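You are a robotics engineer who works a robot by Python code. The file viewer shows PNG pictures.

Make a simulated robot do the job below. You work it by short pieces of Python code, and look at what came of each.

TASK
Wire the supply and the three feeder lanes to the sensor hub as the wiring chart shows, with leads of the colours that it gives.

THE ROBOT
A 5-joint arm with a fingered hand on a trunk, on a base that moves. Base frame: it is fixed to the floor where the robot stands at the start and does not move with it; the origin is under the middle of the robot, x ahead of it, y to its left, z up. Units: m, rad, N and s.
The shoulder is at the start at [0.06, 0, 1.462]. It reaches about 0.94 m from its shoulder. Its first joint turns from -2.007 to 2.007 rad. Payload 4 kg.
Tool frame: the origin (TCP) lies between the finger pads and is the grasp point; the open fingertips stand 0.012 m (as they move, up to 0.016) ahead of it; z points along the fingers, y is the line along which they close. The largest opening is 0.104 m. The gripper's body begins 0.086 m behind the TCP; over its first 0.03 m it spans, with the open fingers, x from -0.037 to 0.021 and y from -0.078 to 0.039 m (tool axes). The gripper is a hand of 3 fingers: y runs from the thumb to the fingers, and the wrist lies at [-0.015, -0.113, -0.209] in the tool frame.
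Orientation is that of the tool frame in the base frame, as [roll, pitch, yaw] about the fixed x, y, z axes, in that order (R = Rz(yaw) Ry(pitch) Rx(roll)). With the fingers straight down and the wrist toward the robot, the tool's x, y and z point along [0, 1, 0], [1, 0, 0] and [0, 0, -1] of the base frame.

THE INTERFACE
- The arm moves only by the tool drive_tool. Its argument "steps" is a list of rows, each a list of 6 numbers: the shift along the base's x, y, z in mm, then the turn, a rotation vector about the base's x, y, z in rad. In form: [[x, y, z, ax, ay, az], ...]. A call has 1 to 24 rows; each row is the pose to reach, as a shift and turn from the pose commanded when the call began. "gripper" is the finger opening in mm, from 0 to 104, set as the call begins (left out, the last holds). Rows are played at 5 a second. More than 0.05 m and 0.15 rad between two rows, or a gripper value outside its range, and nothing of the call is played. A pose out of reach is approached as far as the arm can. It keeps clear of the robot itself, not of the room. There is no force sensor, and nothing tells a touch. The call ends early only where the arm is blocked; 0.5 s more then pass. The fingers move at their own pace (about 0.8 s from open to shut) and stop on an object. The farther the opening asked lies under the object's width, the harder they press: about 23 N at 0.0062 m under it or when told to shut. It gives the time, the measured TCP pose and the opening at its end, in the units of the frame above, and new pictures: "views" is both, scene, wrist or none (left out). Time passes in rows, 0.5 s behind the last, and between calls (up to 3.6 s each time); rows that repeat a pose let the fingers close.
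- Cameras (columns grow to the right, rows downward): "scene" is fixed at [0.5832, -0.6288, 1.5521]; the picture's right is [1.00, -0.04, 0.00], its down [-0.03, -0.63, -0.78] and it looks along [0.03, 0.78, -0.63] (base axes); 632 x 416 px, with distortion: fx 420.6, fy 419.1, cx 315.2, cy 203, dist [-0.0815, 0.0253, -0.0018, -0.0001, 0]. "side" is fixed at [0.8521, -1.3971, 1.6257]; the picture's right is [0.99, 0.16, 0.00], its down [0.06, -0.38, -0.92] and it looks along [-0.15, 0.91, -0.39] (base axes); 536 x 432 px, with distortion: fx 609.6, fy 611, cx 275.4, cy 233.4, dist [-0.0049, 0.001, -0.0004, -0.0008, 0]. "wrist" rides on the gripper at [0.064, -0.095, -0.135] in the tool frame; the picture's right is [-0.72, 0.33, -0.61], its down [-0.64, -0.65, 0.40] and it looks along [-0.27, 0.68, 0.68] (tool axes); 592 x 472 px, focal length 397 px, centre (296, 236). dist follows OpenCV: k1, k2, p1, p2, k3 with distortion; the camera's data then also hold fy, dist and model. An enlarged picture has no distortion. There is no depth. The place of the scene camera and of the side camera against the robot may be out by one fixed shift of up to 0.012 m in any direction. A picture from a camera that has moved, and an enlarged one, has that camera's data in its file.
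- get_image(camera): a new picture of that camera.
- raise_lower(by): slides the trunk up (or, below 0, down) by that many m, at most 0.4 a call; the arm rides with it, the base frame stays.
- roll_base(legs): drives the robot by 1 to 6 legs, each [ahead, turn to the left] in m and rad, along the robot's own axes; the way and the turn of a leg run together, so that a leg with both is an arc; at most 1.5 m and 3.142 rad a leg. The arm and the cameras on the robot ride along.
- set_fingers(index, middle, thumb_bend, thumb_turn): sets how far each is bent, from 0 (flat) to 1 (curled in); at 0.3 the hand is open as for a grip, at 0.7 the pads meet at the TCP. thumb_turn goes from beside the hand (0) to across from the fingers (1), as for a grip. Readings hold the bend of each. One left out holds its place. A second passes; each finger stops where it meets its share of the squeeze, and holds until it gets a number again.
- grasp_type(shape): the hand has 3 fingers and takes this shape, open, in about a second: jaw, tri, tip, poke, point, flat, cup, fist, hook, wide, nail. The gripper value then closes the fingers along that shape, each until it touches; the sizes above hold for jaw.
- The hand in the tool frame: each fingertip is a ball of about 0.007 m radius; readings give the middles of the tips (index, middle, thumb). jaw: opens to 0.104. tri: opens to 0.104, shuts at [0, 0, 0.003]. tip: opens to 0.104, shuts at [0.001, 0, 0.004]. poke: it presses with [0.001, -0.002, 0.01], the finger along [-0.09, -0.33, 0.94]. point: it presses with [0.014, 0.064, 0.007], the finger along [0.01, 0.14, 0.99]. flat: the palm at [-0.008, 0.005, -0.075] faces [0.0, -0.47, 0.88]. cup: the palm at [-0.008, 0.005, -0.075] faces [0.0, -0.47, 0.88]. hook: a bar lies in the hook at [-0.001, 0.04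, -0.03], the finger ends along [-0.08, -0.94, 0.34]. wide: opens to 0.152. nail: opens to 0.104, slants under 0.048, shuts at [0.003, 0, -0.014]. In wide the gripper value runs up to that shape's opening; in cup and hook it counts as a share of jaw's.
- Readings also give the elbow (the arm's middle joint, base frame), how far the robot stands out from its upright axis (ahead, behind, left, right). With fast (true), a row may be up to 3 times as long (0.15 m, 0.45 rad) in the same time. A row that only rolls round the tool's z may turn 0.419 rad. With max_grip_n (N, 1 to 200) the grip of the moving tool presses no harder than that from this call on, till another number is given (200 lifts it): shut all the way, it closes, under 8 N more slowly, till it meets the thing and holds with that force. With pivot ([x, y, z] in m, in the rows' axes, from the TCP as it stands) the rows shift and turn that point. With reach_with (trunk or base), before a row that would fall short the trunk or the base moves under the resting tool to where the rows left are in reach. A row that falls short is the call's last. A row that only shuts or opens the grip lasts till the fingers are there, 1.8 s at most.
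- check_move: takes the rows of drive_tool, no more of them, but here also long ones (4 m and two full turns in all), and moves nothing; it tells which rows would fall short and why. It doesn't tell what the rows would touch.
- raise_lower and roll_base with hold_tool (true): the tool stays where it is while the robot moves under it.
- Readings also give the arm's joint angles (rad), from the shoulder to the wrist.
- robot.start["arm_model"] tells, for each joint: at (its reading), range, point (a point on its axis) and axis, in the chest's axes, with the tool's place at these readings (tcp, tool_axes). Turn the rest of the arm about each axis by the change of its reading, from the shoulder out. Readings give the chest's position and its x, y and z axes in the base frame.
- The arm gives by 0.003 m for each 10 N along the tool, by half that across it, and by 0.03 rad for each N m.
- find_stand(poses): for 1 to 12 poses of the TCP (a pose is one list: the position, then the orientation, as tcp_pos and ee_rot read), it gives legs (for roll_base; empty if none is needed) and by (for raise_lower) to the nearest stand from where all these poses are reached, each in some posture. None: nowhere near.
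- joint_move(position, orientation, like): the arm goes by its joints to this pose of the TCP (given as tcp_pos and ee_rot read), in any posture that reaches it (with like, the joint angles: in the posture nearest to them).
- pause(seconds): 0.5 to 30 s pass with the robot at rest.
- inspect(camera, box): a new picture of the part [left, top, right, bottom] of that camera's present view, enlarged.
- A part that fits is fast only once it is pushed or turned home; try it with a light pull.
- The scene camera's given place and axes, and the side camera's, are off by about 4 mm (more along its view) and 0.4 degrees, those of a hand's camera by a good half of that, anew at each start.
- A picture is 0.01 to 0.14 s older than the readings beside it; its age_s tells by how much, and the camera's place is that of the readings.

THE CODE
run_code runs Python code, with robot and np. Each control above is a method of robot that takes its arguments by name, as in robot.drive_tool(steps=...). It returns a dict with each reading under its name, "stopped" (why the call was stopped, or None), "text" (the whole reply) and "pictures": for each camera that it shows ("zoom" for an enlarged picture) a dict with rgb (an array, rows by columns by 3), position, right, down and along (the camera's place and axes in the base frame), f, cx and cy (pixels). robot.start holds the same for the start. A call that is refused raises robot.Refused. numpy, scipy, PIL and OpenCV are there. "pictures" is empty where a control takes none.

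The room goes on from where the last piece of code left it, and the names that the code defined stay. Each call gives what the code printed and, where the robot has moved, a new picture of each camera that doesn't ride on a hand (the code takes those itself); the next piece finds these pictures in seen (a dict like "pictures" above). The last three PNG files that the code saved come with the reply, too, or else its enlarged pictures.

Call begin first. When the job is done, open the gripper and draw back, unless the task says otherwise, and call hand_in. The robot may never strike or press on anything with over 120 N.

Request:
begin()

```text
The code runs in /workdir/runs/start0.
time_s: 0.0
tcp_pos: [0.2809, 0.182, 1.0216]
ee_rot: [2.658, -0.042, 2.18]
finger_gap: 0.1038
shape: jaw
bend: [0.3, 0.3, 0.3, 0.97]
fingertips: [[0.0067, 0.0582, 0.0033], [-0.0105, 0.0593, 0.0035], [0.0001, -0.0599, 0.0026]]
joint angles: [-0.63, 1.621, 0.0, 2.4, 0.0, -2.011, 0.045]
elbow: [0.3332, 0.2, 1.4083]
trunk travel left (down, up): [-0.975, 0.015]
robot x, y, heading: [-0.0009, 0.002, 0.001]
stands out: [0.417, 0.286, 0.326, 0.326]
chest position: [-0.0003, 0.0011, 1.4616]
chest axes: [[1.0, 0.0, 0.0], [0.0, 1.0, -0.0002], [0.0, 0.0002, 1.0]]
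at 0 s; pictures: scene, side
```

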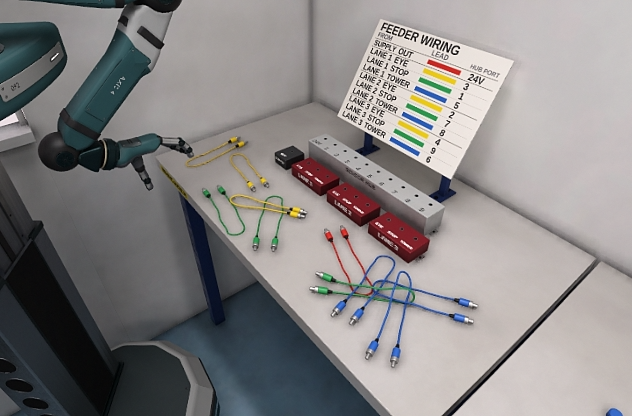

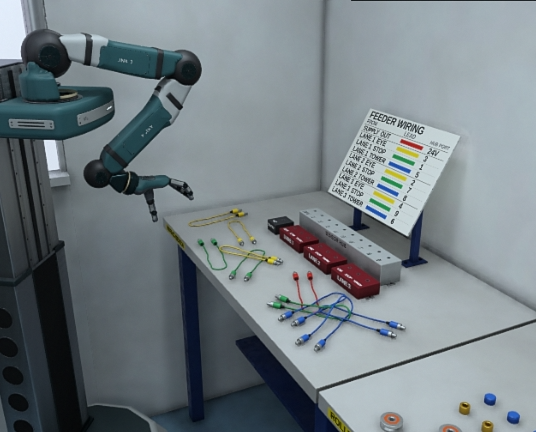

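```python
from PIL import Image
import json
print({k:v for k,v in robot.start.items() if k not in('pictures','text')})
def sv(p,n): Image.fromarray(p['rgb']).save(n)
r=robot.inspect(camera='scene',box=[330,10,530,190]); sv(r['pictures']['zoom'],'a.png')
print({k:v for k,v in r['pictures']['zoom'].items() if k!='rgb'}, r['pictures']['zoom']['rgb'].shape)
r=robot.inspect(camera='scene',box=[265,125,455,270]); sv(r['pictures']['zoom'],'b.png')
r=robot.inspect(camera='scene',box=[170,120,330,260]); sv(r['pictures']['zoom'],'c.png')
print(r['text'])
```

```text
{'stopped': None, 'time_s': 0.0, 'tcp_pos': [0.2809, 0.182, 1.0216], 'ee_rot': [2.658, -0.042, 2.18], 'finger_gap': 0.1038, 'shape': 'jaw', 'bend': [0.3, 0.3, 0.3, 0.97], 'fingertips': [[0.0067, 0.0582, 0.0033], [-0.0105, 0.0593, 0.0035], [0.0001, -0.0599, 0.0026]], 'joint angles': [-0.63, 1.621, 0.0, 2.4, 0.0, -2.011, 0.045], 'elbow': [0.3332, 0.2, 1.4083], 'trunk travel left (down, up)': [-0.975, 0.015], 'robot x, y, heading': [-0.0009, 0.002, 0.001], 'stands out': [0.417, 0.286, 0.326, 0.326], 'chest position': [-0.0003, 0.0011, 1.4616], 'chest axes': [[1.0, 0.0, 0.0], [0.0, 1.0, -0.0002], [0.0, 0.0002, 1.0]], 'arm_model': {'at': [-0.62937, 1.62124, 0.0, 2.39965, 0.0, -2.0101, 0.04555], 'range': [[-1.95477, 1.95477], [-0.31416, 2.70526], [0.0, 0.0], [0.03491, 2.56563], [0.0, 0.0], [-2.00713, 2.00713], [-3.00197, 3.00197]], 'point': [[0.06, -0.0002, -0.0999], [0.06, -0.0002, 0.0001], [0.1422, 0.0596, -0.0051], [0.3325, 0.1982, -0.0544], [0.2811, 0.1608, -0.1555], [0.1309, 0.0514, -0.3093], [0.1821, 0.0887, -0.3391]], 'axis': [[0.0, 0.0002, -1.0], [-0.5886, 0.8084, 0.0001], [0.0, 0.0, 0.0], [-0.5886, 0.8084, 0.0001], [0.0, 0.0, 0.0], [-0.5886, 0.8084, 0.0001], [0.7314, 0.5326, -0.4259]], 'slides': [False, False, False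, False, False, False, False], 'tcp': [0.2813, 0.1816, -0.4408], 'tool_axes': [[-0.5723, 0.819, 0.0414], [0.7363, 0.491, 0.4655], [0.361, 0.2969, -0.8841]]}}
{'position': array([ 0.5832, -0.6288,  1.5521]), 'right': array([ 0.9991, -0.0429,  0.    ]), 'down': array([-0.027 , -0.6288, -0.7771]), 'along': array([ 0.0333,  0.7764, -0.6294]), 'f': 934.1, 'cx': 52.6, 'cy': 443.9, 'age_s': 0.032} (415, 632, 3)
2.92 times; it has an f, cx and cy of its own
at 0 s; pictures: a.png, b.png, c.png
```

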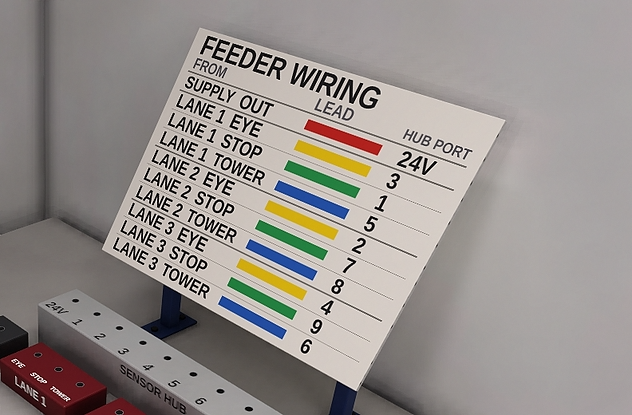

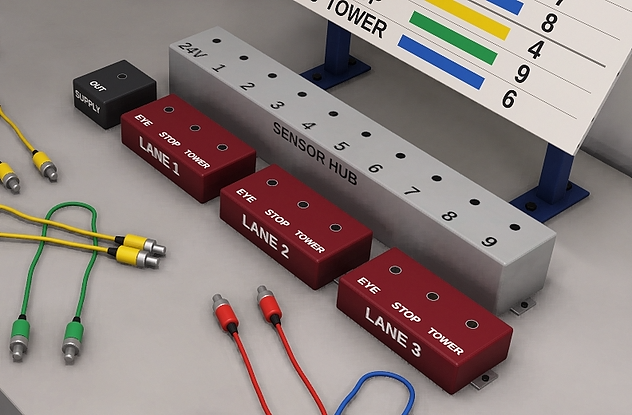

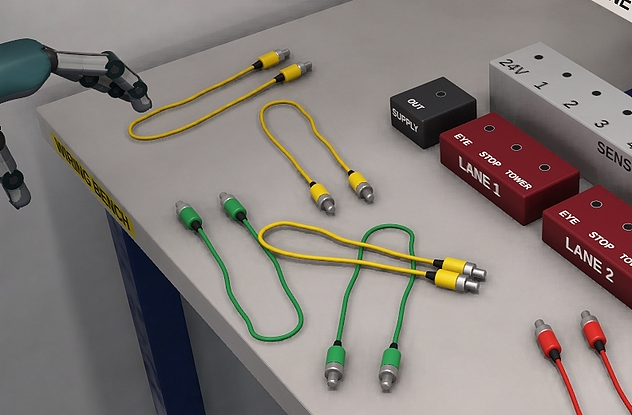

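```python
r=robot.inspect(camera='scene',box=[295,215,495,375]); sv(r['pictures']['zoom'],'a.png')
r=robot.inspect(camera='side',box=[180,190,420,360]); sv(r['pictures']['zoom'],'b.png')
r=robot.get_image(camera='wrist'); sv(r['pictures']['wrist'],'c.png')
print({k:v for k,v in r['pictures']['wrist'].items() if k!='rgb'})
for c in ('scene','side'): print({k:v for k,v in robot.start['pictures'][c].items() if k!='rgb'})
import time
```

```text
{'position': array([0.1251, 0.1487, 1.0995]), 'right': array([ 0.4295, -0.6105,  0.6655]), 'down': array([ 0.032 , -0.7261, -0.6869]), 'along': array([ 0.9025,  0.3163, -0.2922]), 'f': 397.3, 'cx': 296.0, 'cy': 236.0, 'age_s': 0.044}
{'position': array([ 0.5832, -0.6288,  1.5521]), 'right': array([ 0.9991, -0.0429,  0.    ]), 'down': array([-0.027 , -0.6288, -0.7771]), 'along': array([ 0.0333,  0.7764, -0.6294]), 'f': 420.6, 'cx': 315.2, 'cy': 203.0, 'fy': 419.1, 'dist': array([-0.0815,  0.0253, -0.0018, -0.0001,  0.    ]), 'model': 'radial', 'age_s': 0.032}
{'position': array([ 0.8521, -1.3971,  1.6257]), 'right': array([0.9867, 0.1626, 0.    ]), 'down': array([ 0.0629, -0.3815, -0.9222]), 'along': array([-0.15  ,  0.91  , -0.3866]), 'f': 609.6, 'cx': 275.4, 'cy': 233.4, 'fy': 611.0, 'dist': array([-0.0049,  0.001 , -0.0004, -0.0008,  0.    ]), 'model': 'radial', 'age_s': 0.019}
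at 0 s; pictures: a.png, b.png, c.png
```

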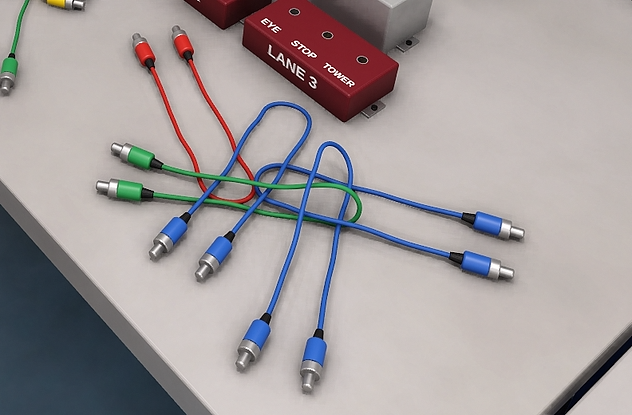

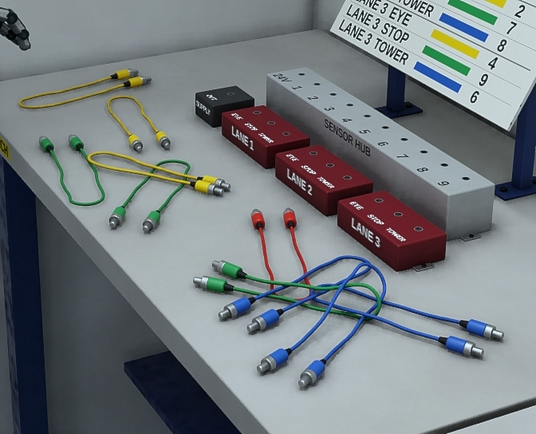

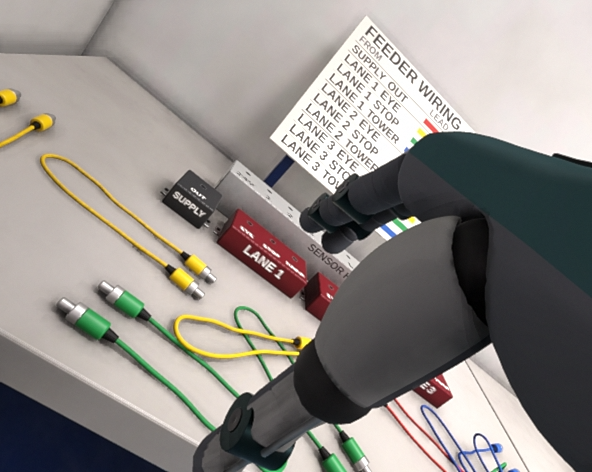

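```python
import cv2, pickle
from scipy.spatial.transform import Rotation as Rot
np.set_printoptions(precision=4,suppress=True,linewidth=160)
def camR(p): 
    M=np.array([p['right'],p['down'],p['along']],float)
    U,S,Vt=np.linalg.svd(M); return U@Vt
def ray(p,uv):
    fy=p.get('fy',p['f'])
    if 'dist' in p:
        K=np.array([[p['f'],0,p['cx']],[0,fy,p['cy']],[0,0,1.]])
        xy=cv2.undistortPoints(np.array([[uv]],float),K,np.array(p['dist']))[0,0]
    else: xy=np.array([(uv[0]-p['cx'])/p['f'],(uv[1]-p['cy'])/fy])
    d=camR(p).T@np.array([xy[0],xy[1],1.]); return np.array(p['position'],float),d/np.linalg.norm(d)
def proj(p,X):
    X=np.atleast_2d(X); c=(X-np.array(p['position']))@camR(p).T
    x,y=c[:,0]/c[:,2],c[:,1]/c[:,2]
    if 'dist' in p:
        k1,k2,p1,p2,k3=p['dist']; r2=x*x+y*y; s=1+k1*r2+k2*r2*r2+k3*r2**3
        x,y=x*s+2*p1*x*y+p2*(r2+2*x*x), y*s+p1*(r2+2*y*y)+2*p2*x*y
    o=np.c_[x*p['f']+p['cx'],y*p.get('fy',p['f'])+p['cy']]
    return o[0] if len(o)==1 else o
def tri(obs):
    A=np.zeros((3,3));b=np.zeros(3);rs=[ray(p,uv) for p,uv in obs]
    for o,d in rs:
        M=np.eye(3)-np.outer(d,d);A+=M;b+=M@o
    X=np.linalg.solve(A,b)
    return X,[round(float(np.linalg.norm(np.cross(X-o,d)))*1000,2) for o,d in rs]
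def onz(p,uv,z):
    o,d=ray(p,uv); return o+d*(z-o[2])/d[2]
def zoom(cam,box): return robot.inspect(camera=cam,box=[int(round(b)) for b in box])['pictures']['zoom']
zs=zoom('scene',[265,125,455,270]); zd=zoom('side',[180,190,420,360])
hs=[(217,41),(244,58),(273,76),(302,95),(334,114),(366,135),(401,156),(436,178),(475,202),(515,227)]
hd=[(300,73),(314,82),(330,92),(347,103),(365,114),(383,126),(403,138),(423,150),(445,164),(467,178)]
for a,b in zip(hs,hd): print(tri([(zs,a),(zd,b)]))
ls=[(121,76),(169,109),(195,128),(222,147),(272,182),(303,204),(335,227),(395,270),(433,296),(472,324)]
ld=[(229,93),(256,112),(271,122),(286,133),(316,153),(334,165),(353,177),(377,201),(397,214),(419,229)]
for a,b in zip(ls,ld): print(tri([(zs,a),(zd,b)]))
z1=zoom('scene',[340,300,420,375]); z2=zoom('side',[270,290,360,362]); sv(z1,'a.png'); sv(z2,'b.png')
z3=zoom('side',[255,200,345,272]); sv(z3,'c.png')
```

```text
(array([0.6677, 0.4653, 0.9183]), [8.75, 8.75])
(array([0.6925, 0.424 , 0.9215]), [8.33, 8.33])
(array([0.7186, 0.3877, 0.9218]), [8.23, 8.23])
(array([0.7447, 0.3569, 0.9187]), [8.59, 8.59])
(array([0.7718, 0.324 , 0.9174]), [8.44, 8.44])
(array([0.7978, 0.2908, 0.9151]), [8.53, 8.53])
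(array([0.8255, 0.2586, 0.9131]), [8.66, 8.66])
(array([0.852 , 0.226 , 0.9117]), [9.12, 9.12])
(array([0.8805, 0.1933, 0.9086]), [9.07, 9.07])
(array([0.9079, 0.1591, 0.9068]), [9.07, 9.07])
(array([0.5657, 0.443 , 0.8903]), [8.18, 8.18])
(array([0.6141, 0.3826, 0.8876]), [8.07, 8.07])
(array([0.6394, 0.3484, 0.8875]), [8.72, 8.72])
(array([0.6642, 0.3179, 0.8853]), [8.62, 8.62])
(array([0.7095, 0.2688, 0.879 ]), [9.81, 9.81])
(array([0.7359, 0.237 , 0.8771]), [10.44, 10.44])
(array([0.7622, 0.2051, 0.8756]), [11.55, 11.55])
(array([0.8004, 0.1342, 0.8807]), [7.17, 7.17])
(array([0.8262, 0.0989, 0.882 ]), [7.43, 7.43])
(array([0.853 , 0.0678, 0.879 ]), [8.17, 8.17])
at 0 s; pictures: a.png, b.png, c.png
```

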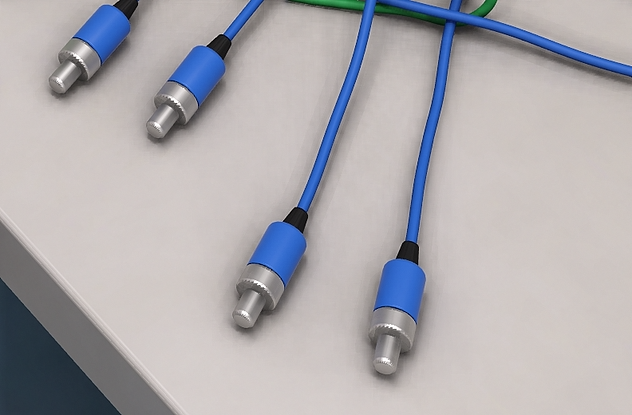

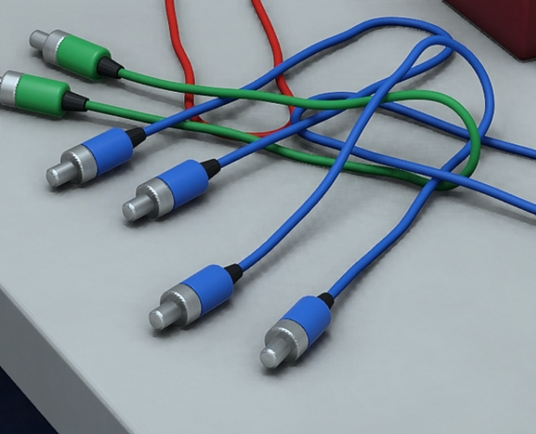

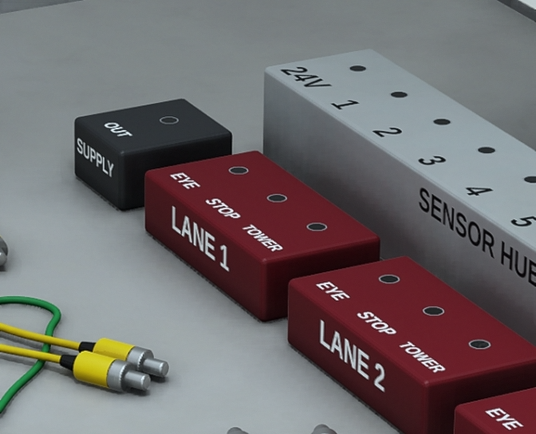

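```python
from scipy.optimize import least_squares
AM=robot.start['arm_model']; JI=[0,1,3,5,6]
q0=np.array(AM['at'])[JI]; JP=np.array(AM['point'])[JI]; JA=np.array(AM['axis'])[JI]; JA/=np.linalg.norm(JA,axis=1)[:,None]
JR=np.array(AM['range'])[JI]
def orth(M):
    U,S,Vt=np.linalg.svd(M); return U@Vt
R0=orth(np.array(AM['tool_axes']).T); P0=np.array(AM['tcp'])
def rv(v): return cv2.Rodrigues(np.asarray(v,float).reshape(3,1))[0]
def lg(R): return Rot.from_matrix(R).as_rotvec()
def fkc(q,full=False):
    R=np.eye(3);t=np.zeros(3);pts=[]
    for i in range(5):
        pts.append(R@JP[i]+t)
        Ri=rv(JA[i]*(q[i]-q0[i])); t=t+R@(JP[i]-Ri@JP[i]); R=R@Ri
    return (R@P0+t,R@R0,pts) if full else (R@P0+t,R@R0)
p,R,pts=fkc(np.zeros(5),True); print(p,R,np.array(pts),sep='\n')
print('roll axis in tool',R0.T@JA[4],'wrist in tool',R0.T@(JP[3]-P0), R0.T@(JP[4]-P0))
# top-down
sc=robot.start['pictures']['scene']
nb=np.array([0.787,0.617,0]); tb=np.array([-0.617,0.787,0])
def topdown(p,z,n0,n1,t0,t1,res):
    nn=np.arange(n1,n0,-res);tt=np.arange(t1,t0,-res)
    G=nn[:,None,None]*nb+tt[None,:,None]*tb+np.array([0,0,z])
    uv=proj(p,G.reshape(-1,3)).reshape(len(nn),len(tt),2).astype(np.float32)
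    return cv2.remap(p['rgb'],uv[...,0],uv[...,1],cv2.INTER_CUBIC)
zz=zoom('scene',[140,90,500,400])
im=topdown(zz,0.84,0.2,1.05,-0.9,0.5,0.0014); Image.fromarray(im).save('a.png')
for uv in [(157,157),(390,415),(314,102),(597,260),(444,414)]:
    X=onz(sc,uv,0.84); print(X,X@nb,X@tb)
```

```text
[0.0955 0.0147 0.9295]
[[-0.0001 -0.7986  0.6019]
 [ 1.     -0.0001 -0.0001]
 [ 0.0001  0.6019  0.7986]]
[[ 0.06   -0.0002 -0.0999]
 [ 0.06   -0.0002  0.0001]
 [ 0.0975 -0.0003  0.3395]
 [ 0.0602 -0.0003  0.6941]
 [ 0.0602 -0.0003  0.7641]]
roll axis in tool [-0.      0.6018  0.7987] wrist in tool [-0.0151 -0.1135 -0.2092] [-0.0151 -0.0713 -0.1533]
[0.1324 0.5015 0.84  ] 0.41365004250046356 0.312962599258673
[ 0.7221 -0.3239  0.84  ] 0.36847599087583327 -0.7004060101452088
[0.6429 0.869  0.84  ] 1.0420889320690625 0.287227388859508
[1.2796 0.0041 0.84  ] 1.009549148142309 -0.7863058598043807
[ 0.8137 -0.3278  0.84  ] 0.43816809319706035 -0.7600071681375344
at 0 s; pictures: a.png
```

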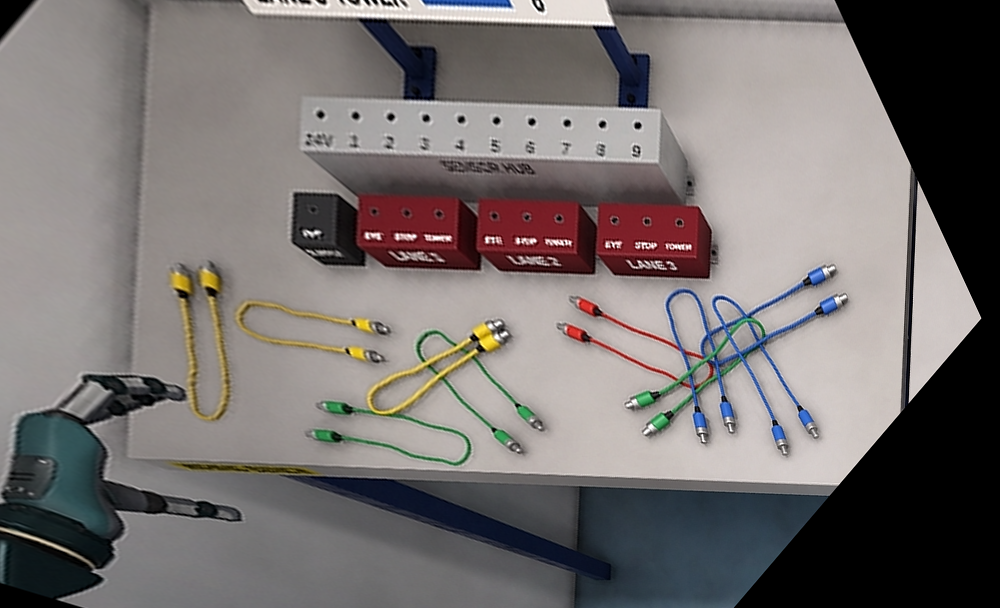

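```python
sd=robot.start['pictures']['side']
for a,b in zip([(381,19),(515,61),(452,178),(338,114)],[(370,108),(460,136),(407,238),(328,191)]):
    X,e=tri([(sc,a),(sd,b)]); print(X,X@nb,X@tb,e)
S={}; LOG=[]
def eul(e): return Rot.from_euler('xyz',e).as_matrix()
def upd(r):
    S['r']=r; S['p']=np.array(r['tcp_pos']); S['R']=eul(r['ee_rot']); S['q']=np.array(r['joint angles'])[JI]
    S['cp']=np.array(r['chest position']); S['cR']=orth(np.array(r['chest axes']).T); S['gap']=r['finger_gap']; S['base']=np.array(r['robot x, y, heading'])
    LOG.append({k:v for k,v in r.items() if k not in('pictures','text')})
    return r
upd(robot.start); S['pc']=S['p'].copy(); S['Rc']=S['R'].copy()
def fk(q,cp=None,cR=None,full=False):
    cp=S['cp'] if cp is None else cp; cR=S['cR'] if cR is None else cR
    o=fkc(q,full)
    if full: return cR@o[0]+cp,cR@o[1],[cR@x+cp for x in o[2]]
    return cR@o[0]+cp,cR@o[1]
def rows_of(poses):
    return [list(map(float,np.r_[(p-S['pc'])*1000,lg(R@S['Rc'].T)])) for p,R in poses]
def play(poses,verbose=True,**kw):
    r=None
    for i in range(0,len(poses),24):
        ch=poses[i:i+24]
        r=upd(robot.drive_tool(steps=rows_of(ch),**kw)); 
        S['pc'],S['Rc']=ch[-1][0].copy(),ch[-1][1].copy()
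        if r['stopped']:
            print('STOPPED',r['stopped']); S['pc'],S['Rc']=S['p'].copy(),S['R'].copy(); break
    if verbose: print('t',r['time_s'],'p',S['p'],'err mm',np.round((S['p']-poses[-1][0])*1000,1),'rot',np.round(lg(S['R']@poses[-1][1].T),3),'q',S['q'],'gap',S['gap'],'cz',S['cp'][2])
    return r
def jpath(qa,qb,dp=0.035,dr=0.12):
    n=1
    while True:
        P=[fk(qa+(qb-qa)*k/n) for k in range(n+1)]
        if all(np.linalg.norm(P[k+1][0]-P[k][0])<dp and np.linalg.norm(lg(P[k+1][1]@P[k][1].T))<dr for k in range(n)): return P[1:]
        n+=1
print(fk(S['q'])[0]-S['p'],lg(fk(S['q'])[1]@S['R'].T))
q=S['q'].copy(); q[1]=1.55;q[2]=1.75;q[3]=-0.95
p,R,pts=fk(q,full=True);print(p,R,np.array(pts), R@np.array([-0.27,0.68,0.68]))
P=jpath(S['q'],q); print(len(P),min(x[0][2] for x in P))
print(robot.check_move(steps=rows_of(P))['text'])
```

```text
[0.8296 0.6239 1.2233] 1.0378641345243025 -0.02089703904927659 [9.41, 9.41]
[1.0785 0.2789 1.2244] 1.0208406316835141 -0.44590512184893927 [7.93, 7.93]
[0.957  0.1913 0.9586] 0.871195282145422 -0.4399237492394164 [4.14, 4.14]
[0.7069 0.5296 0.9661] 0.8831460570557796 -0.019360640633600434 [7.13, 7.13]
[ 0.0001  0.0008 -0.0006] [-0.     -0.0022  0.0015]
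[0.4249 0.2877 0.8852] [[-0.5629  0.8202  0.1018]
 [ 0.8259  0.5535  0.1077]
 [ 0.032   0.1447 -0.989 ]] [[0.0597 0.0009 1.3617]
 [0.0597 0.0009 1.4617]
 [0.3345 0.2012 1.4313]
 [0.3191 0.1899 1.0752]
 [0.3593 0.2193 1.026 ]] [ 0.7789  0.2266 -0.5828]
8 0.88521038639152
every row is in reach
fingertips at the last pose, as now bent (base frame): [[0.47, 0.325, 0.89], [0.48, 0.312, 0.889], [0.377, 0.255, 0.874]]
at 0 s; pictures: scene, side
```

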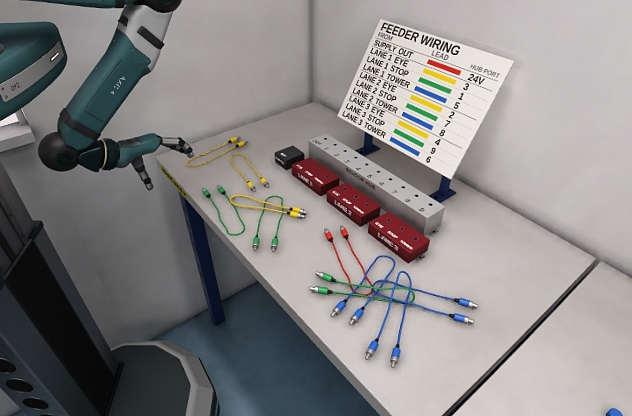

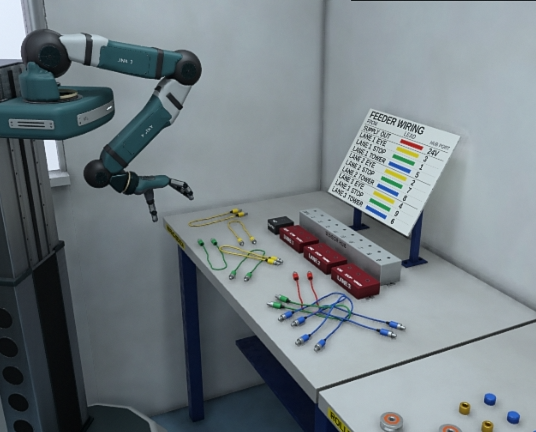

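```python
def ikq(pos,pitch,roll,cp=None,cR=None,pt=np.zeros(3)):
    cp_=S['cp'] if cp is None else cp; cR_=S['cR'] if cR is None else cR
    l=cR_.T@(np.array(pos)-cp_)
    def mk(x): return np.array([x[0],x[1],x[2],pitch-x[1]-x[2],roll])
    def f(x):
        p,R=fkc(mk(x)); return p+R@pt-l
    s=least_squares(f,[-np.arctan2(l[1],l[0]-0.06),1.3,1.4],bounds=([-1.95,-0.3,0.2],[1.95,2.7,2.56]))
    q=mk(s.x); ok=np.linalg.norm(s.fun)<3e-4 and abs(q[3])<2.0
    return q,ok
def jgo(q,**kw): return play(jpath(S['q'],np.array(q)),**kw)
def wimg():
    r=upd(robot.get_image(camera='wrist')) if False else robot.get_image(camera='wrist')
    p=r['pictures']['wrist']; p['tp']=S['p'].copy(); p['tR']=S['R'].copy(); return p
q,ok=ikq([0.52,0.27,1.08],2.45,0.0); print(q,ok)
r=jgo(q); print(r['text'])
w1=wimg(); 
upd(robot.grasp_type(shape='fist')); w2=wimg()
upd(robot.grasp_type(shape='flat')); w3=wimg()
sv(w1,'a.png');sv(w2,'b.png');sv(w3,'c.png')
```

```text
[-0.5008  0.968   1.967  -0.485   0.    ] True
t 2.3 p [0.5216 0.269  1.0804] err mm [ 1.6 -1.   0.4] rot [-0.     0.    -0.002] q [-0.499  0.969  1.963 -0.482  0.   ] gap 0.1036 cz 1.4616
time_s: 2.3
tcp_pos: [0.5216, 0.269, 1.0804]
ee_rot: [3.096, 0.0, 2.07]
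finger_gap: 0.1036
shape: jaw
bend: [0.3, 0.3, 0.3, 0.97]
fingertips: [[0.0067, 0.0582, 0.0033], [-0.0105, 0.0593, 0.0035], [0.0001, -0.0599, 0.0026]]
joint angles: [-0.499, 0.969, 0.0, 1.963, 0.0, -0.482, 0.0]
elbow: [0.322, 0.1451, 1.6232]
joints allow a turn about the tool's z of: [0.0, 0.0]
trunk travel left (down, up): [-0.975, 0.015]
robot x, y, heading: [-0.0009, 0.002, 0.001]
stands out: [0.596, 0.286, 0.326, 0.326]
chest position: [-0.0002, 0.001, 1.4616]
chest axes: [[1.0, 0.0, -0.0001], [0.0, 1.0, -0.0001], [0.0001, 0.0001, 1.0]]
at 5 s; pictures: scene, side, a.png, b.png, c.png
```

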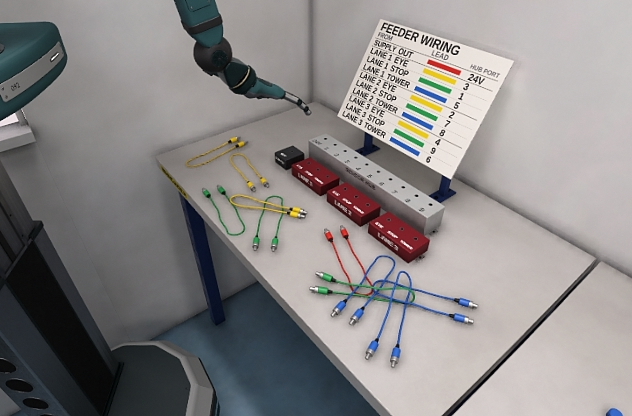

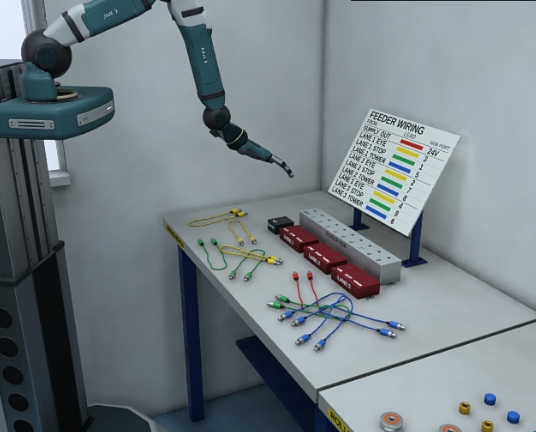

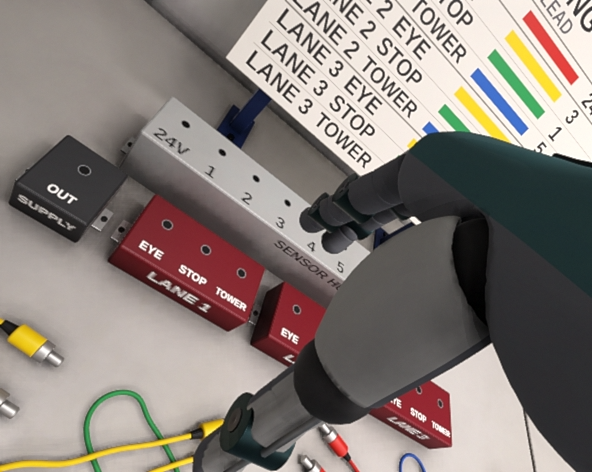

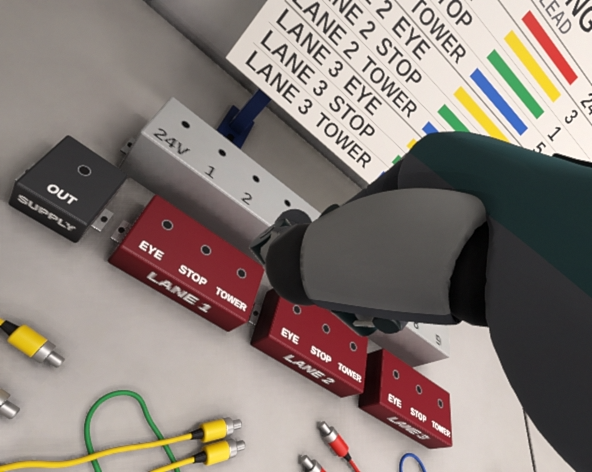

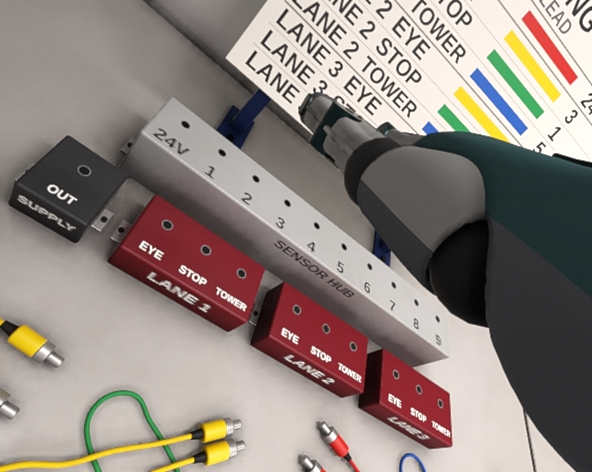

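```python
CAL=[w3]
views=[([0.60,0.16,1.08],2.6,0.0),([0.66,0.02,1.08],2.6,0.0),([0.62,0.05,1.10],2.6,0.8),([0.55,0.2,1.10],2.75,0.8),([0.50,0.32,1.10],2.7,0.7),([0.50,0.30,1.08],2.7,-0.7),([0.60,0.14,1.08],2.7,-0.7),([0.60,0.14,1.12],2.7,-1.4),([0.58,0.22,1.15],2.9,0.3),([0.45,0.15,1.05],2.3,0.3)]
for pos,pi,ro in views:
    q,ok=ikq(pos,pi,ro)
    if not ok: print('skip',pos); continue
    jgo(q); upd(robot.pause(seconds=0.5)); CAL.append(wimg())
def sheet(ims,cols,name,sc=1.0):
    ims=[cv2.resize(i,None,fx=sc,fy=sc,interpolation=cv2.INTER_AREA) if sc!=1 else i for i in ims]
    h=max(i.shape[0] for i in ims);w=max(i.shape[1] for i in ims);rows=(len(ims)+cols-1)//cols
    o=np.zeros((h*rows,w*cols,3),np.uint8)
    for k,i in enumerate(ims): o[(k//cols)*h:(k//cols)*h+i.shape[0],(k%cols)*w:(k%cols)*w+i.shape[1]]=i
    Image.fromarray(o).save(name)
sheet([c['rgb'] for c in CAL],4,'a.png',0.6)
for c in CAL: print(c['tR'].T@(c['position']-c['tp']), (camR(c)@c['tR']).ravel())
```

```text
t 6.3 p [0.6015 0.1604 1.0801] err mm [1.5 0.4 0.1] rot [ 0.002  0.001 -0.002] q [-0.26   0.997  1.759 -0.155  0.002] gap 0.0961 cz 1.4616
t 8.4 p [0.6597 0.0215 1.0794] err mm [-0.3  1.5 -0.6] rot [-0.    -0.002  0.001] q [-0.009  1.054  1.613 -0.068  0.002] gap 0.0961 cz 1.4616
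t 10.8 p [0.6208 0.0494 1.099 ] err mm [ 0.8 -0.6 -1. ] rot [-0.002  0.002  0.001] q [-0.024  0.949  1.85  -0.199  0.798] gap 0.0961 cz 1.4616
t 12.6 p [0.5506 0.1995 1.0997] err mm [ 0.6 -0.5 -0.3] rot [ 0.001 -0.002 -0.002] q [-0.316  0.908  1.873 -0.033  0.799] gap 0.0 cz 1.4617
t 14.4 p [0.4995 0.3198 1.101 ] err mm [-0.5 -0.2  1. ] rot [-0.    -0.003  0.002] q [-0.564  0.922  1.847 -0.07   0.696] gap 0.0 cz 1.4617
t 17.9 p [0.5012 0.3003 1.0792] err mm [ 1.2  0.3 -0.8] rot [-0.002 -0.005  0.008] q [-0.618  0.967  1.798 -0.066 -0.709] gap 0.0 cz 1.4617
t 20.5 p [0.5999 0.1395 1.0797] err mm [-0.1 -0.5 -0.3] rot [-0.001 -0.    -0.002] q [-0.272  1.002  1.703 -0.005 -0.7  ] gap 0.0 cz 1.4617
t 23.3 p [0.6005 0.1395 1.1201] err mm [ 0.5 -0.5  0.1] rot [-0.001  0.001  0.002] q [-0.311  0.895  1.798  0.009 -1.401] gap 0.0 cz 1.4617
t 27.1 p [0.5804 0.2205 1.1494] err mm [ 0.4  0.5 -0.6] rot [-0.002  0.003 -0.001] q [-0.356  0.906  1.574  0.421  0.304] gap 0.0 cz 1.4617
t 29.7 p [0.4509 0.149  1.0493] err mm [ 0.9 -1.  -0.7] rot [-0.001 -0.002 -0.   ] q [-0.305  1.108  2.306 -1.115  0.297] gap 0.0 cz 1.4617
[ 0.0656 -0.0938 -0.1357] [-0.7199  0.3261 -0.6127 -0.6396 -0.6545  0.4031 -0.2696  0.6821  0.6798]
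[ 0.0653 -0.0962 -0.1345] [-0.7198  0.3252 -0.6133 -0.6404 -0.6519  0.406  -0.2678  0.685   0.6775]
[ 0.0637 -0.0948 -0.1358] [-0.7196  0.3265 -0.6128 -0.6403 -0.6535  0.4036 -0.2687  0.6828  0.6794]
[ 0.064  -0.096  -0.1339] [-0.7197  0.3272 -0.6124 -0.6404 -0.6535  0.4035 -0.2682  0.6826  0.6799]
[ 0.0633 -0.0954 -0.1356] [-0.7191  0.326  -0.6137 -0.6405 -0.6534  0.4034 -0.2695  0.6832  0.6787]
[ 0.0653 -0.0968 -0.1351] [-0.7191  0.3266 -0.6134 -0.6408 -0.6533  0.4033 -0.269   0.6831  0.679 ]
[ 0.0648 -0.0952 -0.1355] [-0.7204  0.324  -0.6133 -0.639  -0.6538  0.4052 -0.2697  0.6838  0.678 ]
[ 0.0655 -0.0942 -0.1351] [-0.7205  0.3266 -0.6117 -0.6403 -0.6522  0.4059 -0.2664  0.6841  0.679 ]
[ 0.0636 -0.0935 -0.1363] [-0.7193  0.3257 -0.6137 -0.6405 -0.653   0.4042 -0.2691  0.6838  0.6782]
[ 0.065  -0.0956 -0.1354] [-0.718   0.3266 -0.6146 -0.6417 -0.6526  0.4029 -0.2695  0.6837  0.6782]
[ 0.0651 -0.0959 -0.1358] [-0.7192  0.3271 -0.613  -0.6414 -0.6517  0.4048 -0.267   0.6843  0.6785]
at 30 s; pictures: scene, side, a.png
```

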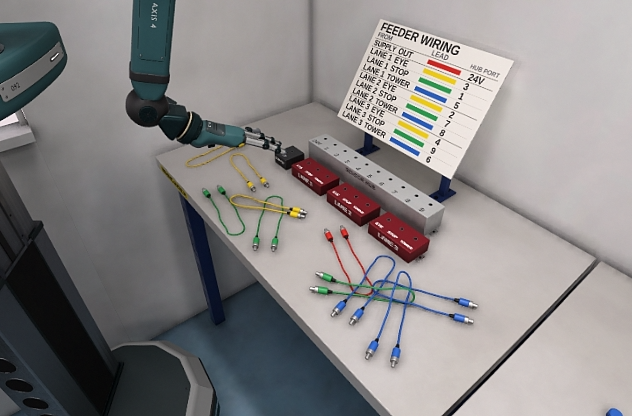

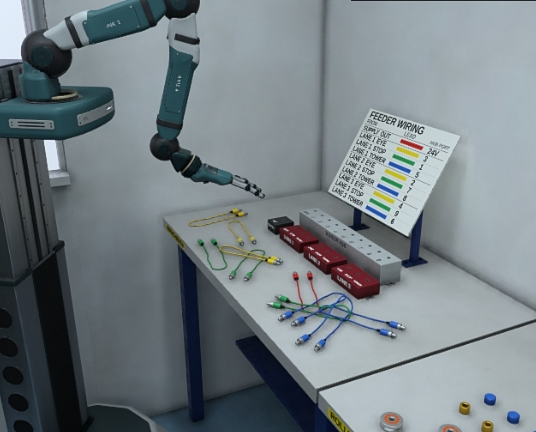

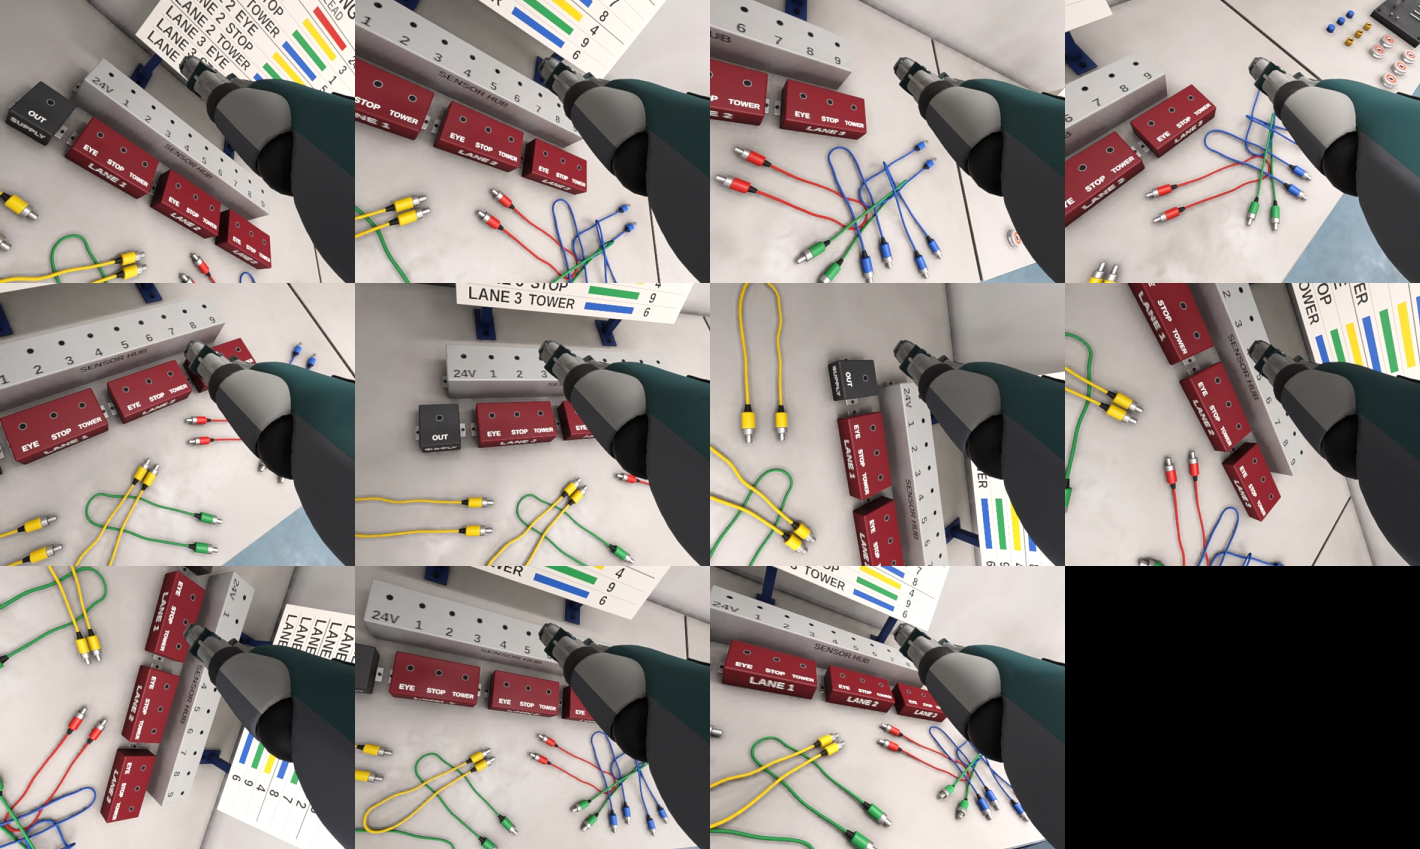

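```python
from scipy import ndimage as ndi
names=['24V']+[str(i) for i in range(1,10)]+['OUT','1E','1S','1T','2E','2S','2T','3E','3S','3T']
w0=[(185,124),(222,152),(256,179),(288,203),(317,226),(344,247),(370,267),(393,285),(416,303),(438,319),(84,170),(167,224),(206,250),(241,273),(297,310),(326,329),(353,346),(396,375),(419,389),(440,403)]
H0=np.array([tri([(CAL[0],a),(zs,b)])[0] for a,b in zip(w0,hs+ls)]); print(H0)
def patch(p,X,half=0.016,res=0.0002):
    g=np.arange(-half,half+1e-9,res)
    G=np.stack(np.meshgrid(g,g,indexing='ij'),-1); G=np.concatenate([G,np.zeros(G.shape[:2]+(1,))],-1)+X
    uv=proj(p,G.reshape(-1,3)).reshape(len(g),len(g),2).astype(np.float32)
    return cv2.remap(p['rgb'],uv[...,0],uv[...,1],cv2.INTER_CUBIC),g
sheet([patch(c,H0[k])[0] for c in (CAL[0],CAL[1],CAL[5],CAL[9],zs) for k in (0,2,4,10,11,12,14,17)],8,'a.png')
```

```text
[[0.6667 0.474  0.9165]
 [0.6925 0.4357 0.9182]
 [0.7187 0.3974 0.919 ]
 [0.7439 0.3594 0.9207]
 [0.7701 0.3223 0.9213]
 [0.7953 0.2854 0.9218]
 [0.8212 0.2482 0.9231]
 [0.8461 0.2127 0.9235]
 [0.8722 0.1753 0.9243]
 [0.8977 0.1386 0.9257]
 [0.5646 0.4566 0.8833]
 [0.6133 0.3866 0.8862]
 [0.638  0.349  0.8879]
 [0.6624 0.3134 0.8893]
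 [0.7046 0.2509 0.8923]
 [0.7293 0.2156 0.8931]
 [0.7538 0.181  0.894 ]
 [0.7958 0.1197 0.8953]
 [0.8211 0.0854 0.8962]
 [0.8454 0.0509 0.8965]]
at 30 s; pictures: a.png
```

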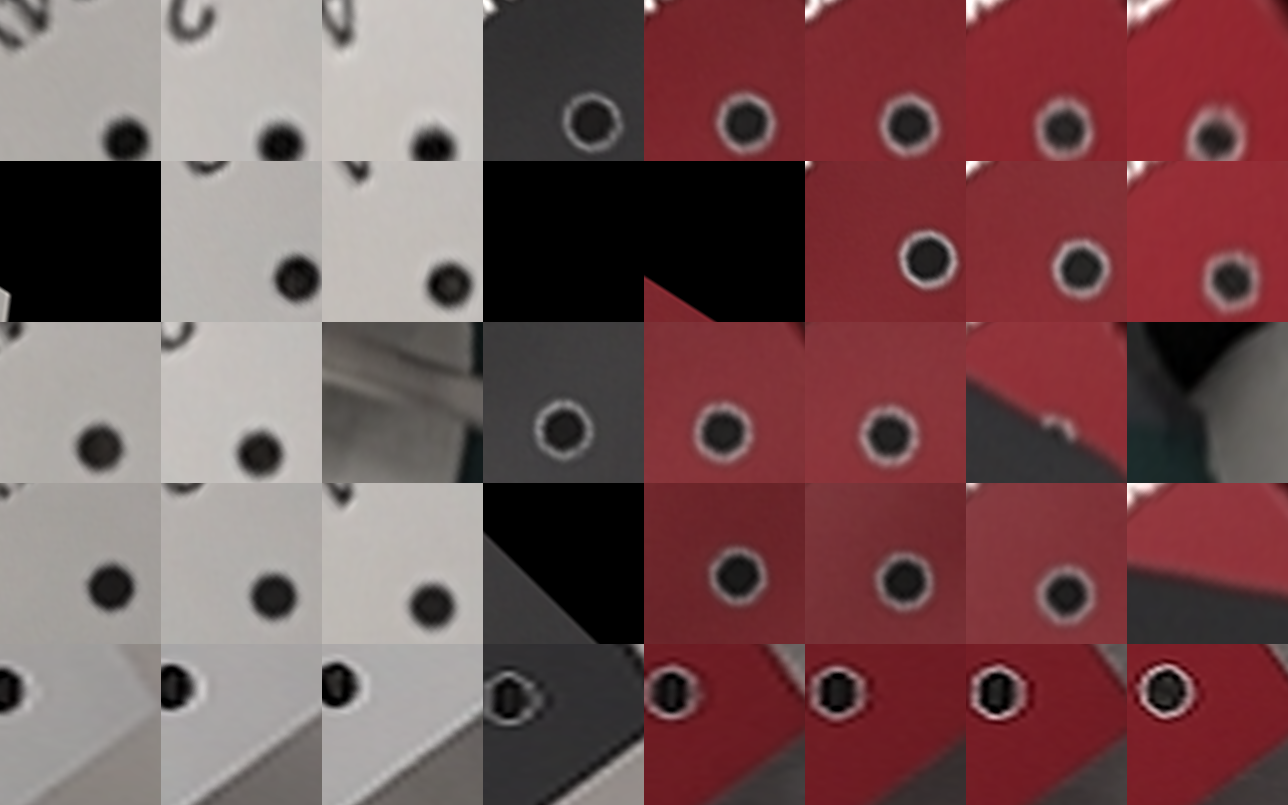

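```python
def findhole(p,X,hub,half=0.024,res=0.0002):
    im,g=patch(p,X,half,res); G=im[...,1].astype(np.float32)
    k=np.arange(-37,38)*res; rr=np.hypot(*np.meshgrid(k,k))
    T=np.where(rr<0.0045,0.0,np.where(rr<0.0057,1.0,1.0 if hub else 0.15)).astype(np.float32); T=cv2.GaussianBlur(T,(0,0),2.0)
    m=cv2.matchTemplate(G,T,cv2.TM_CCOEFF_NORMED); i,j=np.unravel_index(m.argmax(),m.shape)
    if not(0<i<m.shape[0]-1 and 0<j<m.shape[1]-1): return None,0
    di=0.5*(m[i-1,j]-m[i+1,j])/(m[i-1,j]-2*m[i,j]+m[i+1,j]); dj=0.5*(m[i,j-1]-m[i,j+1])/(m[i,j-1]-2*m[i,j]+m[i,j+1])
    Y=X+np.array([g[i+37]+di*res,g[j+37]+dj*res,0]); return proj(p,Y),float(m[i,j])
OBS=[]
for ci,c in enumerate(CAL):
    for k in range(20):
        uv,s=findhole(c,H0[k],k<10)
        if s>(0.88 if k<10 else 0.72): OBS.append((ci,k,uv))
print(len(OBS),np.bincount([o[0] for o in OBS]),np.bincount([o[1] for o in OBS]))
nC=len(CAL)
def sockets(x):
    # hub line: origin, yaw, pitch ; lanes free xy with common z
    hub=np.array([[x[0]+k*x[4]*np.cos(x[3]),x[1]+k*x[4]*np.sin(x[3]),x[2]] for k in range(10)])
    ln=np.c_[x[7:27].reshape(10,2),np.r_[x[5],np.full(9,x[6])]]
    return np.r_[hub,ln]
def corr_w(c,w,d=np.zeros(6)):
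    R=camR(c); R2=rv(w[3:6])@R@rv(d[3:]).T
    return dict(rgb=c['rgb'],position=c['position']+R.T@w[:3]+d[:3],right=R2[0],down=R2[1],along=R2[2],f=c['f']*(1+w[6]),cx=c['cx'],cy=c['cy'])
def res(x):
    Hh=sockets(x[:27]); w=x[27:34]; D=x[34:].reshape(nC,6); cs=[corr_w(CAL[i],w,D[i]) for i in range(nC)]
    o=[]
    for ci in range(nC):
        ob=[b for b in OBS if b[0]==ci]
        o.append(((np.atleast_2d(proj(cs[ci],Hh[[b[1] for b in ob]]))-np.array([b[2] for b in ob]))/0.2).ravel())
    return np.r_[np.concatenate(o),w[:3]/0.003,w[3:6]/0.005,w[6]/0.005,(D[:,:3]/0.0005).ravel(),(D[:,3:]/0.0015).ravel()]
x0=np.r_[H0[0],-0.96,0.044,0.89,0.89,H0[10:,:2].ravel(),np.zeros(7+6*nC)]
s=least_squares(res,x0,loss='soft_l1',x_scale=0.001)
x=s.x; Hs=sockets(x[:27]); W=x[27:34]; print(x[:7],W); print(Hs); print(x[34:].reshape(nC,6)*1000); rr=s.fun[:2*len(OBS)]*0.2; print(rr.std(),np.abs(rr).max())
C=np.linalg.inv(s.jac.T@s.jac); print(np.sqrt(np.diag(C))[:34]*1000)
```

```text
133 [17 16  8  8 15  8 13 12 15 12  9] [4 7 8 7 6 6 6 6 6 7 3 7 9 9 8 8 8 6 6 6]
[ 0.6659  0.473   0.9262 -0.9461  0.045   0.8975  0.8973] [-0.0004  0.001   0.0034  0.0009  0.0044  0.0008  0.003 ]
[[0.6659 0.473  0.9262]
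 [0.6923 0.4365 0.9262]
 [0.7186 0.3999 0.9262]
 [0.7449 0.3634 0.9262]
 [0.7712 0.3269 0.9262]
 [0.7976 0.2904 0.9262]
 [0.8239 0.2539 0.9262]
 [0.8502 0.2174 0.9262]
 [0.8766 0.1809 0.9262]
 [0.9029 0.1443 0.9262]
 [0.5638 0.4517 0.8975]
 [0.6119 0.3853 0.8973]
 [0.6371 0.3504 0.8973]
 [0.6622 0.3155 0.8973]
 [0.7055 0.2555 0.8973]
 [0.7307 0.2206 0.8973]
 [0.7559 0.1857 0.8973]
 [0.7992 0.1257 0.8973]
 [0.8243 0.0908 0.8973]
 [0.8494 0.056  0.8973]]
[[-0.3262 -0.2464 -0.1574 -0.0101  0.9321  0.0312]
 [ 0.3039 -0.2649  0.1206 -1.2235 -0.3605  1.0251]
 [ 0.0488  0.2584 -0.0328  0.6327 -0.0932  0.2559]
 [-0.1729 -0.3284  0.3518 -0.7322 -0.5968 -0.2361]
 [-0.0162  0.6857 -0.0704  0.8093 -0.1056  1.0961]
 [ 0.0096  0.0392 -0.2962 -0.3267  0.3545  0.0834]
 [ 0.0761  0.2993 -0.1707  0.1141  0.3308  0.6394]
 [ 0.0185 -0.1681  0.2716 -0.6427 -1.809   0.1555]
 [-0.1832 -0.0991  0.1763  0.3092  0.0265 -0.979 ]
 [-0.0818  0.1301 -0.1476  0.9635  1.0046 -1.1155]
 [ 0.3635 -0.0699  0.0006  0.0683 -0.2598 -1.4648]]
0.03966090735351679 0.15086833494757457
[0.9408 0.8506 1.5524 1.7834 0.1062 1.7636 1.5437 0.9159 0.8966 0.8278 0.6668 0.8292 0.6094 0.8408 0.5633 0.8775 0.5111 0.9062 0.4993 0.9422 0.5008 1.023
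 0.5435 1.0778 0.588  1.1375 0.6472 0.6432 0.4483 1.5933 1.1781 1.1159 1.4666 2.1816]
at 30 s; pictures: none, as the robot has not moved
```

```python
HD=x[3]+np.pi/2; nb=np.array([np.cos(HD),np.sin(HD),0]); tb=np.array([-np.sin(HD),np.cos(HD),0]); ez=np.array([0,0,1.])
BM=np.array([nb,tb,ez])
def B(X): return np.asarray(X)@BM.T
def Wd(b): return np.asarray(b,float)@BM
SK={n:Hs[k].copy() for k,n in enumerate(names)}
print(HD); print({n:np.round(B(SK[n]),4).tolist() for n in names})
CALC=[corr_w(CAL[i],W,x[34:].reshape(nC,6)[i]) for i in range(nC)]
# fixed cameras
def corr_f(c,w):
    R2=camR(c)@rv(w[3:6]).T; o=dict(c); o.update(position=c['position']+w[:3],right=R2[0],down=R2[1],along=R2[2]); return o
FX={}; FOB={}
for cam,z0,pts in (('scene',zs,hs+ls),('side',zd,hd+ld)):
    f=lambda w: np.r_[((proj(corr_f(z0,w),Hs)-np.array(pts))/1.0).ravel(),w[:3]/0.008,w[3:]/0.007]
    w=least_squares(f,np.zeros(6),x_scale=0.001).x
    full=corr_f(robot.start['pictures'][cam],w); ob=[]
    for grp in ([0,1,2,3,10,11,12,13],[4,5,6,14,15,16],[7,8,9,17,18,19]):
        u=proj(full,Hs[grp]); c=(u.min(0)+u.max(0))/2; z=zoom(cam,[c[0]-52,c[1]-35,c[0]+52,c[1]+35])
        for k in grp:
            uv,sc_=findhole(corr_f(z,w),Hs[k],k<10,half=0.013)
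            if sc_>0.7: ob.append((z,k,uv))
    f=lambda w: np.r_[np.concatenate([(proj(corr_f(z,w),Hs[k])-uv)/0.4 for z,k,uv in ob]),w[:3]/0.008,w[3:]/0.007]
    s2=least_squares(f,w,x_scale=0.001); FX[cam]=s2.x; FOB[cam]=ob; print(cam,len(ob),s2.x,(s2.fun[:-6]*0.4).std(),np.abs(s2.fun[:-6]*.4).max())
def cz(cam,X,w=52):
    full=corr_f(robot.start['pictures'][cam],FX[cam]); c=proj(full,X); Hh,Ww=full['rgb'].shape[:2]; h=w*Hh/Ww
    c=np.clip(c,[w,h],[Ww-w-1,Hh-h-1])
    return corr_f(zoom(cam,[c[0]-w,c[1]-h,c[0]+w,c[1]+h]),FX[cam])
sheet([CAL[6]['rgb'],CAL[7]['rgb']],2,'a.png')
z=zoom('wrist',[120,230,360,420]); sv(z,'b.png')
```

```text
0.6247019586193312
{'24V': [0.8168, -0.0058, 0.9262], '1': [0.8168, -0.0508, 0.9262], '2': [0.8168, -0.0959, 0.9262], '3': [0.8168, -0.1409, 0.9262], '4': [0.8168, -0.1859, 0.9262], '5': [0.8168, -0.2309, 0.9262], '6': [0.8168, -0.2759, 0.9262], '7': [0.8168, -0.3209, 0.9262], '8': [0.8168, -0.366, 0.9262], '9': [0.8168, -0.411, 0.9262], 'OUT': [0.7215, 0.0367, 0.8975], '1E': [0.7216, -0.0453, 0.8973], '1S': [0.7217, -0.0884, 0.8973], '1T': [0.7216, -0.1314, 0.8973], '2E': [0.7217, -0.2054, 0.8973], '2S': [0.7217, -0.2484, 0.8973], '2T': [0.7217, -0.2915, 0.8973], '3E': [0.7218, -0.3655, 0.8973], '3S': [0.7217, -0.4084, 0.8973], '3T': [0.7217, -0.4514, 0.8973]}
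scene 19 [ 0.0033 -0.0102  0.0137  0.0072 -0.0019  0.0003] 0.09855722056281128 0.278890737229915
side 20 [-0.0029 -0.0004  0.0052  0.0005  0.002   0.003 ] 0.06783863879581085 0.19002570182638578
at 30 s; pictures: a.png, b.png
```

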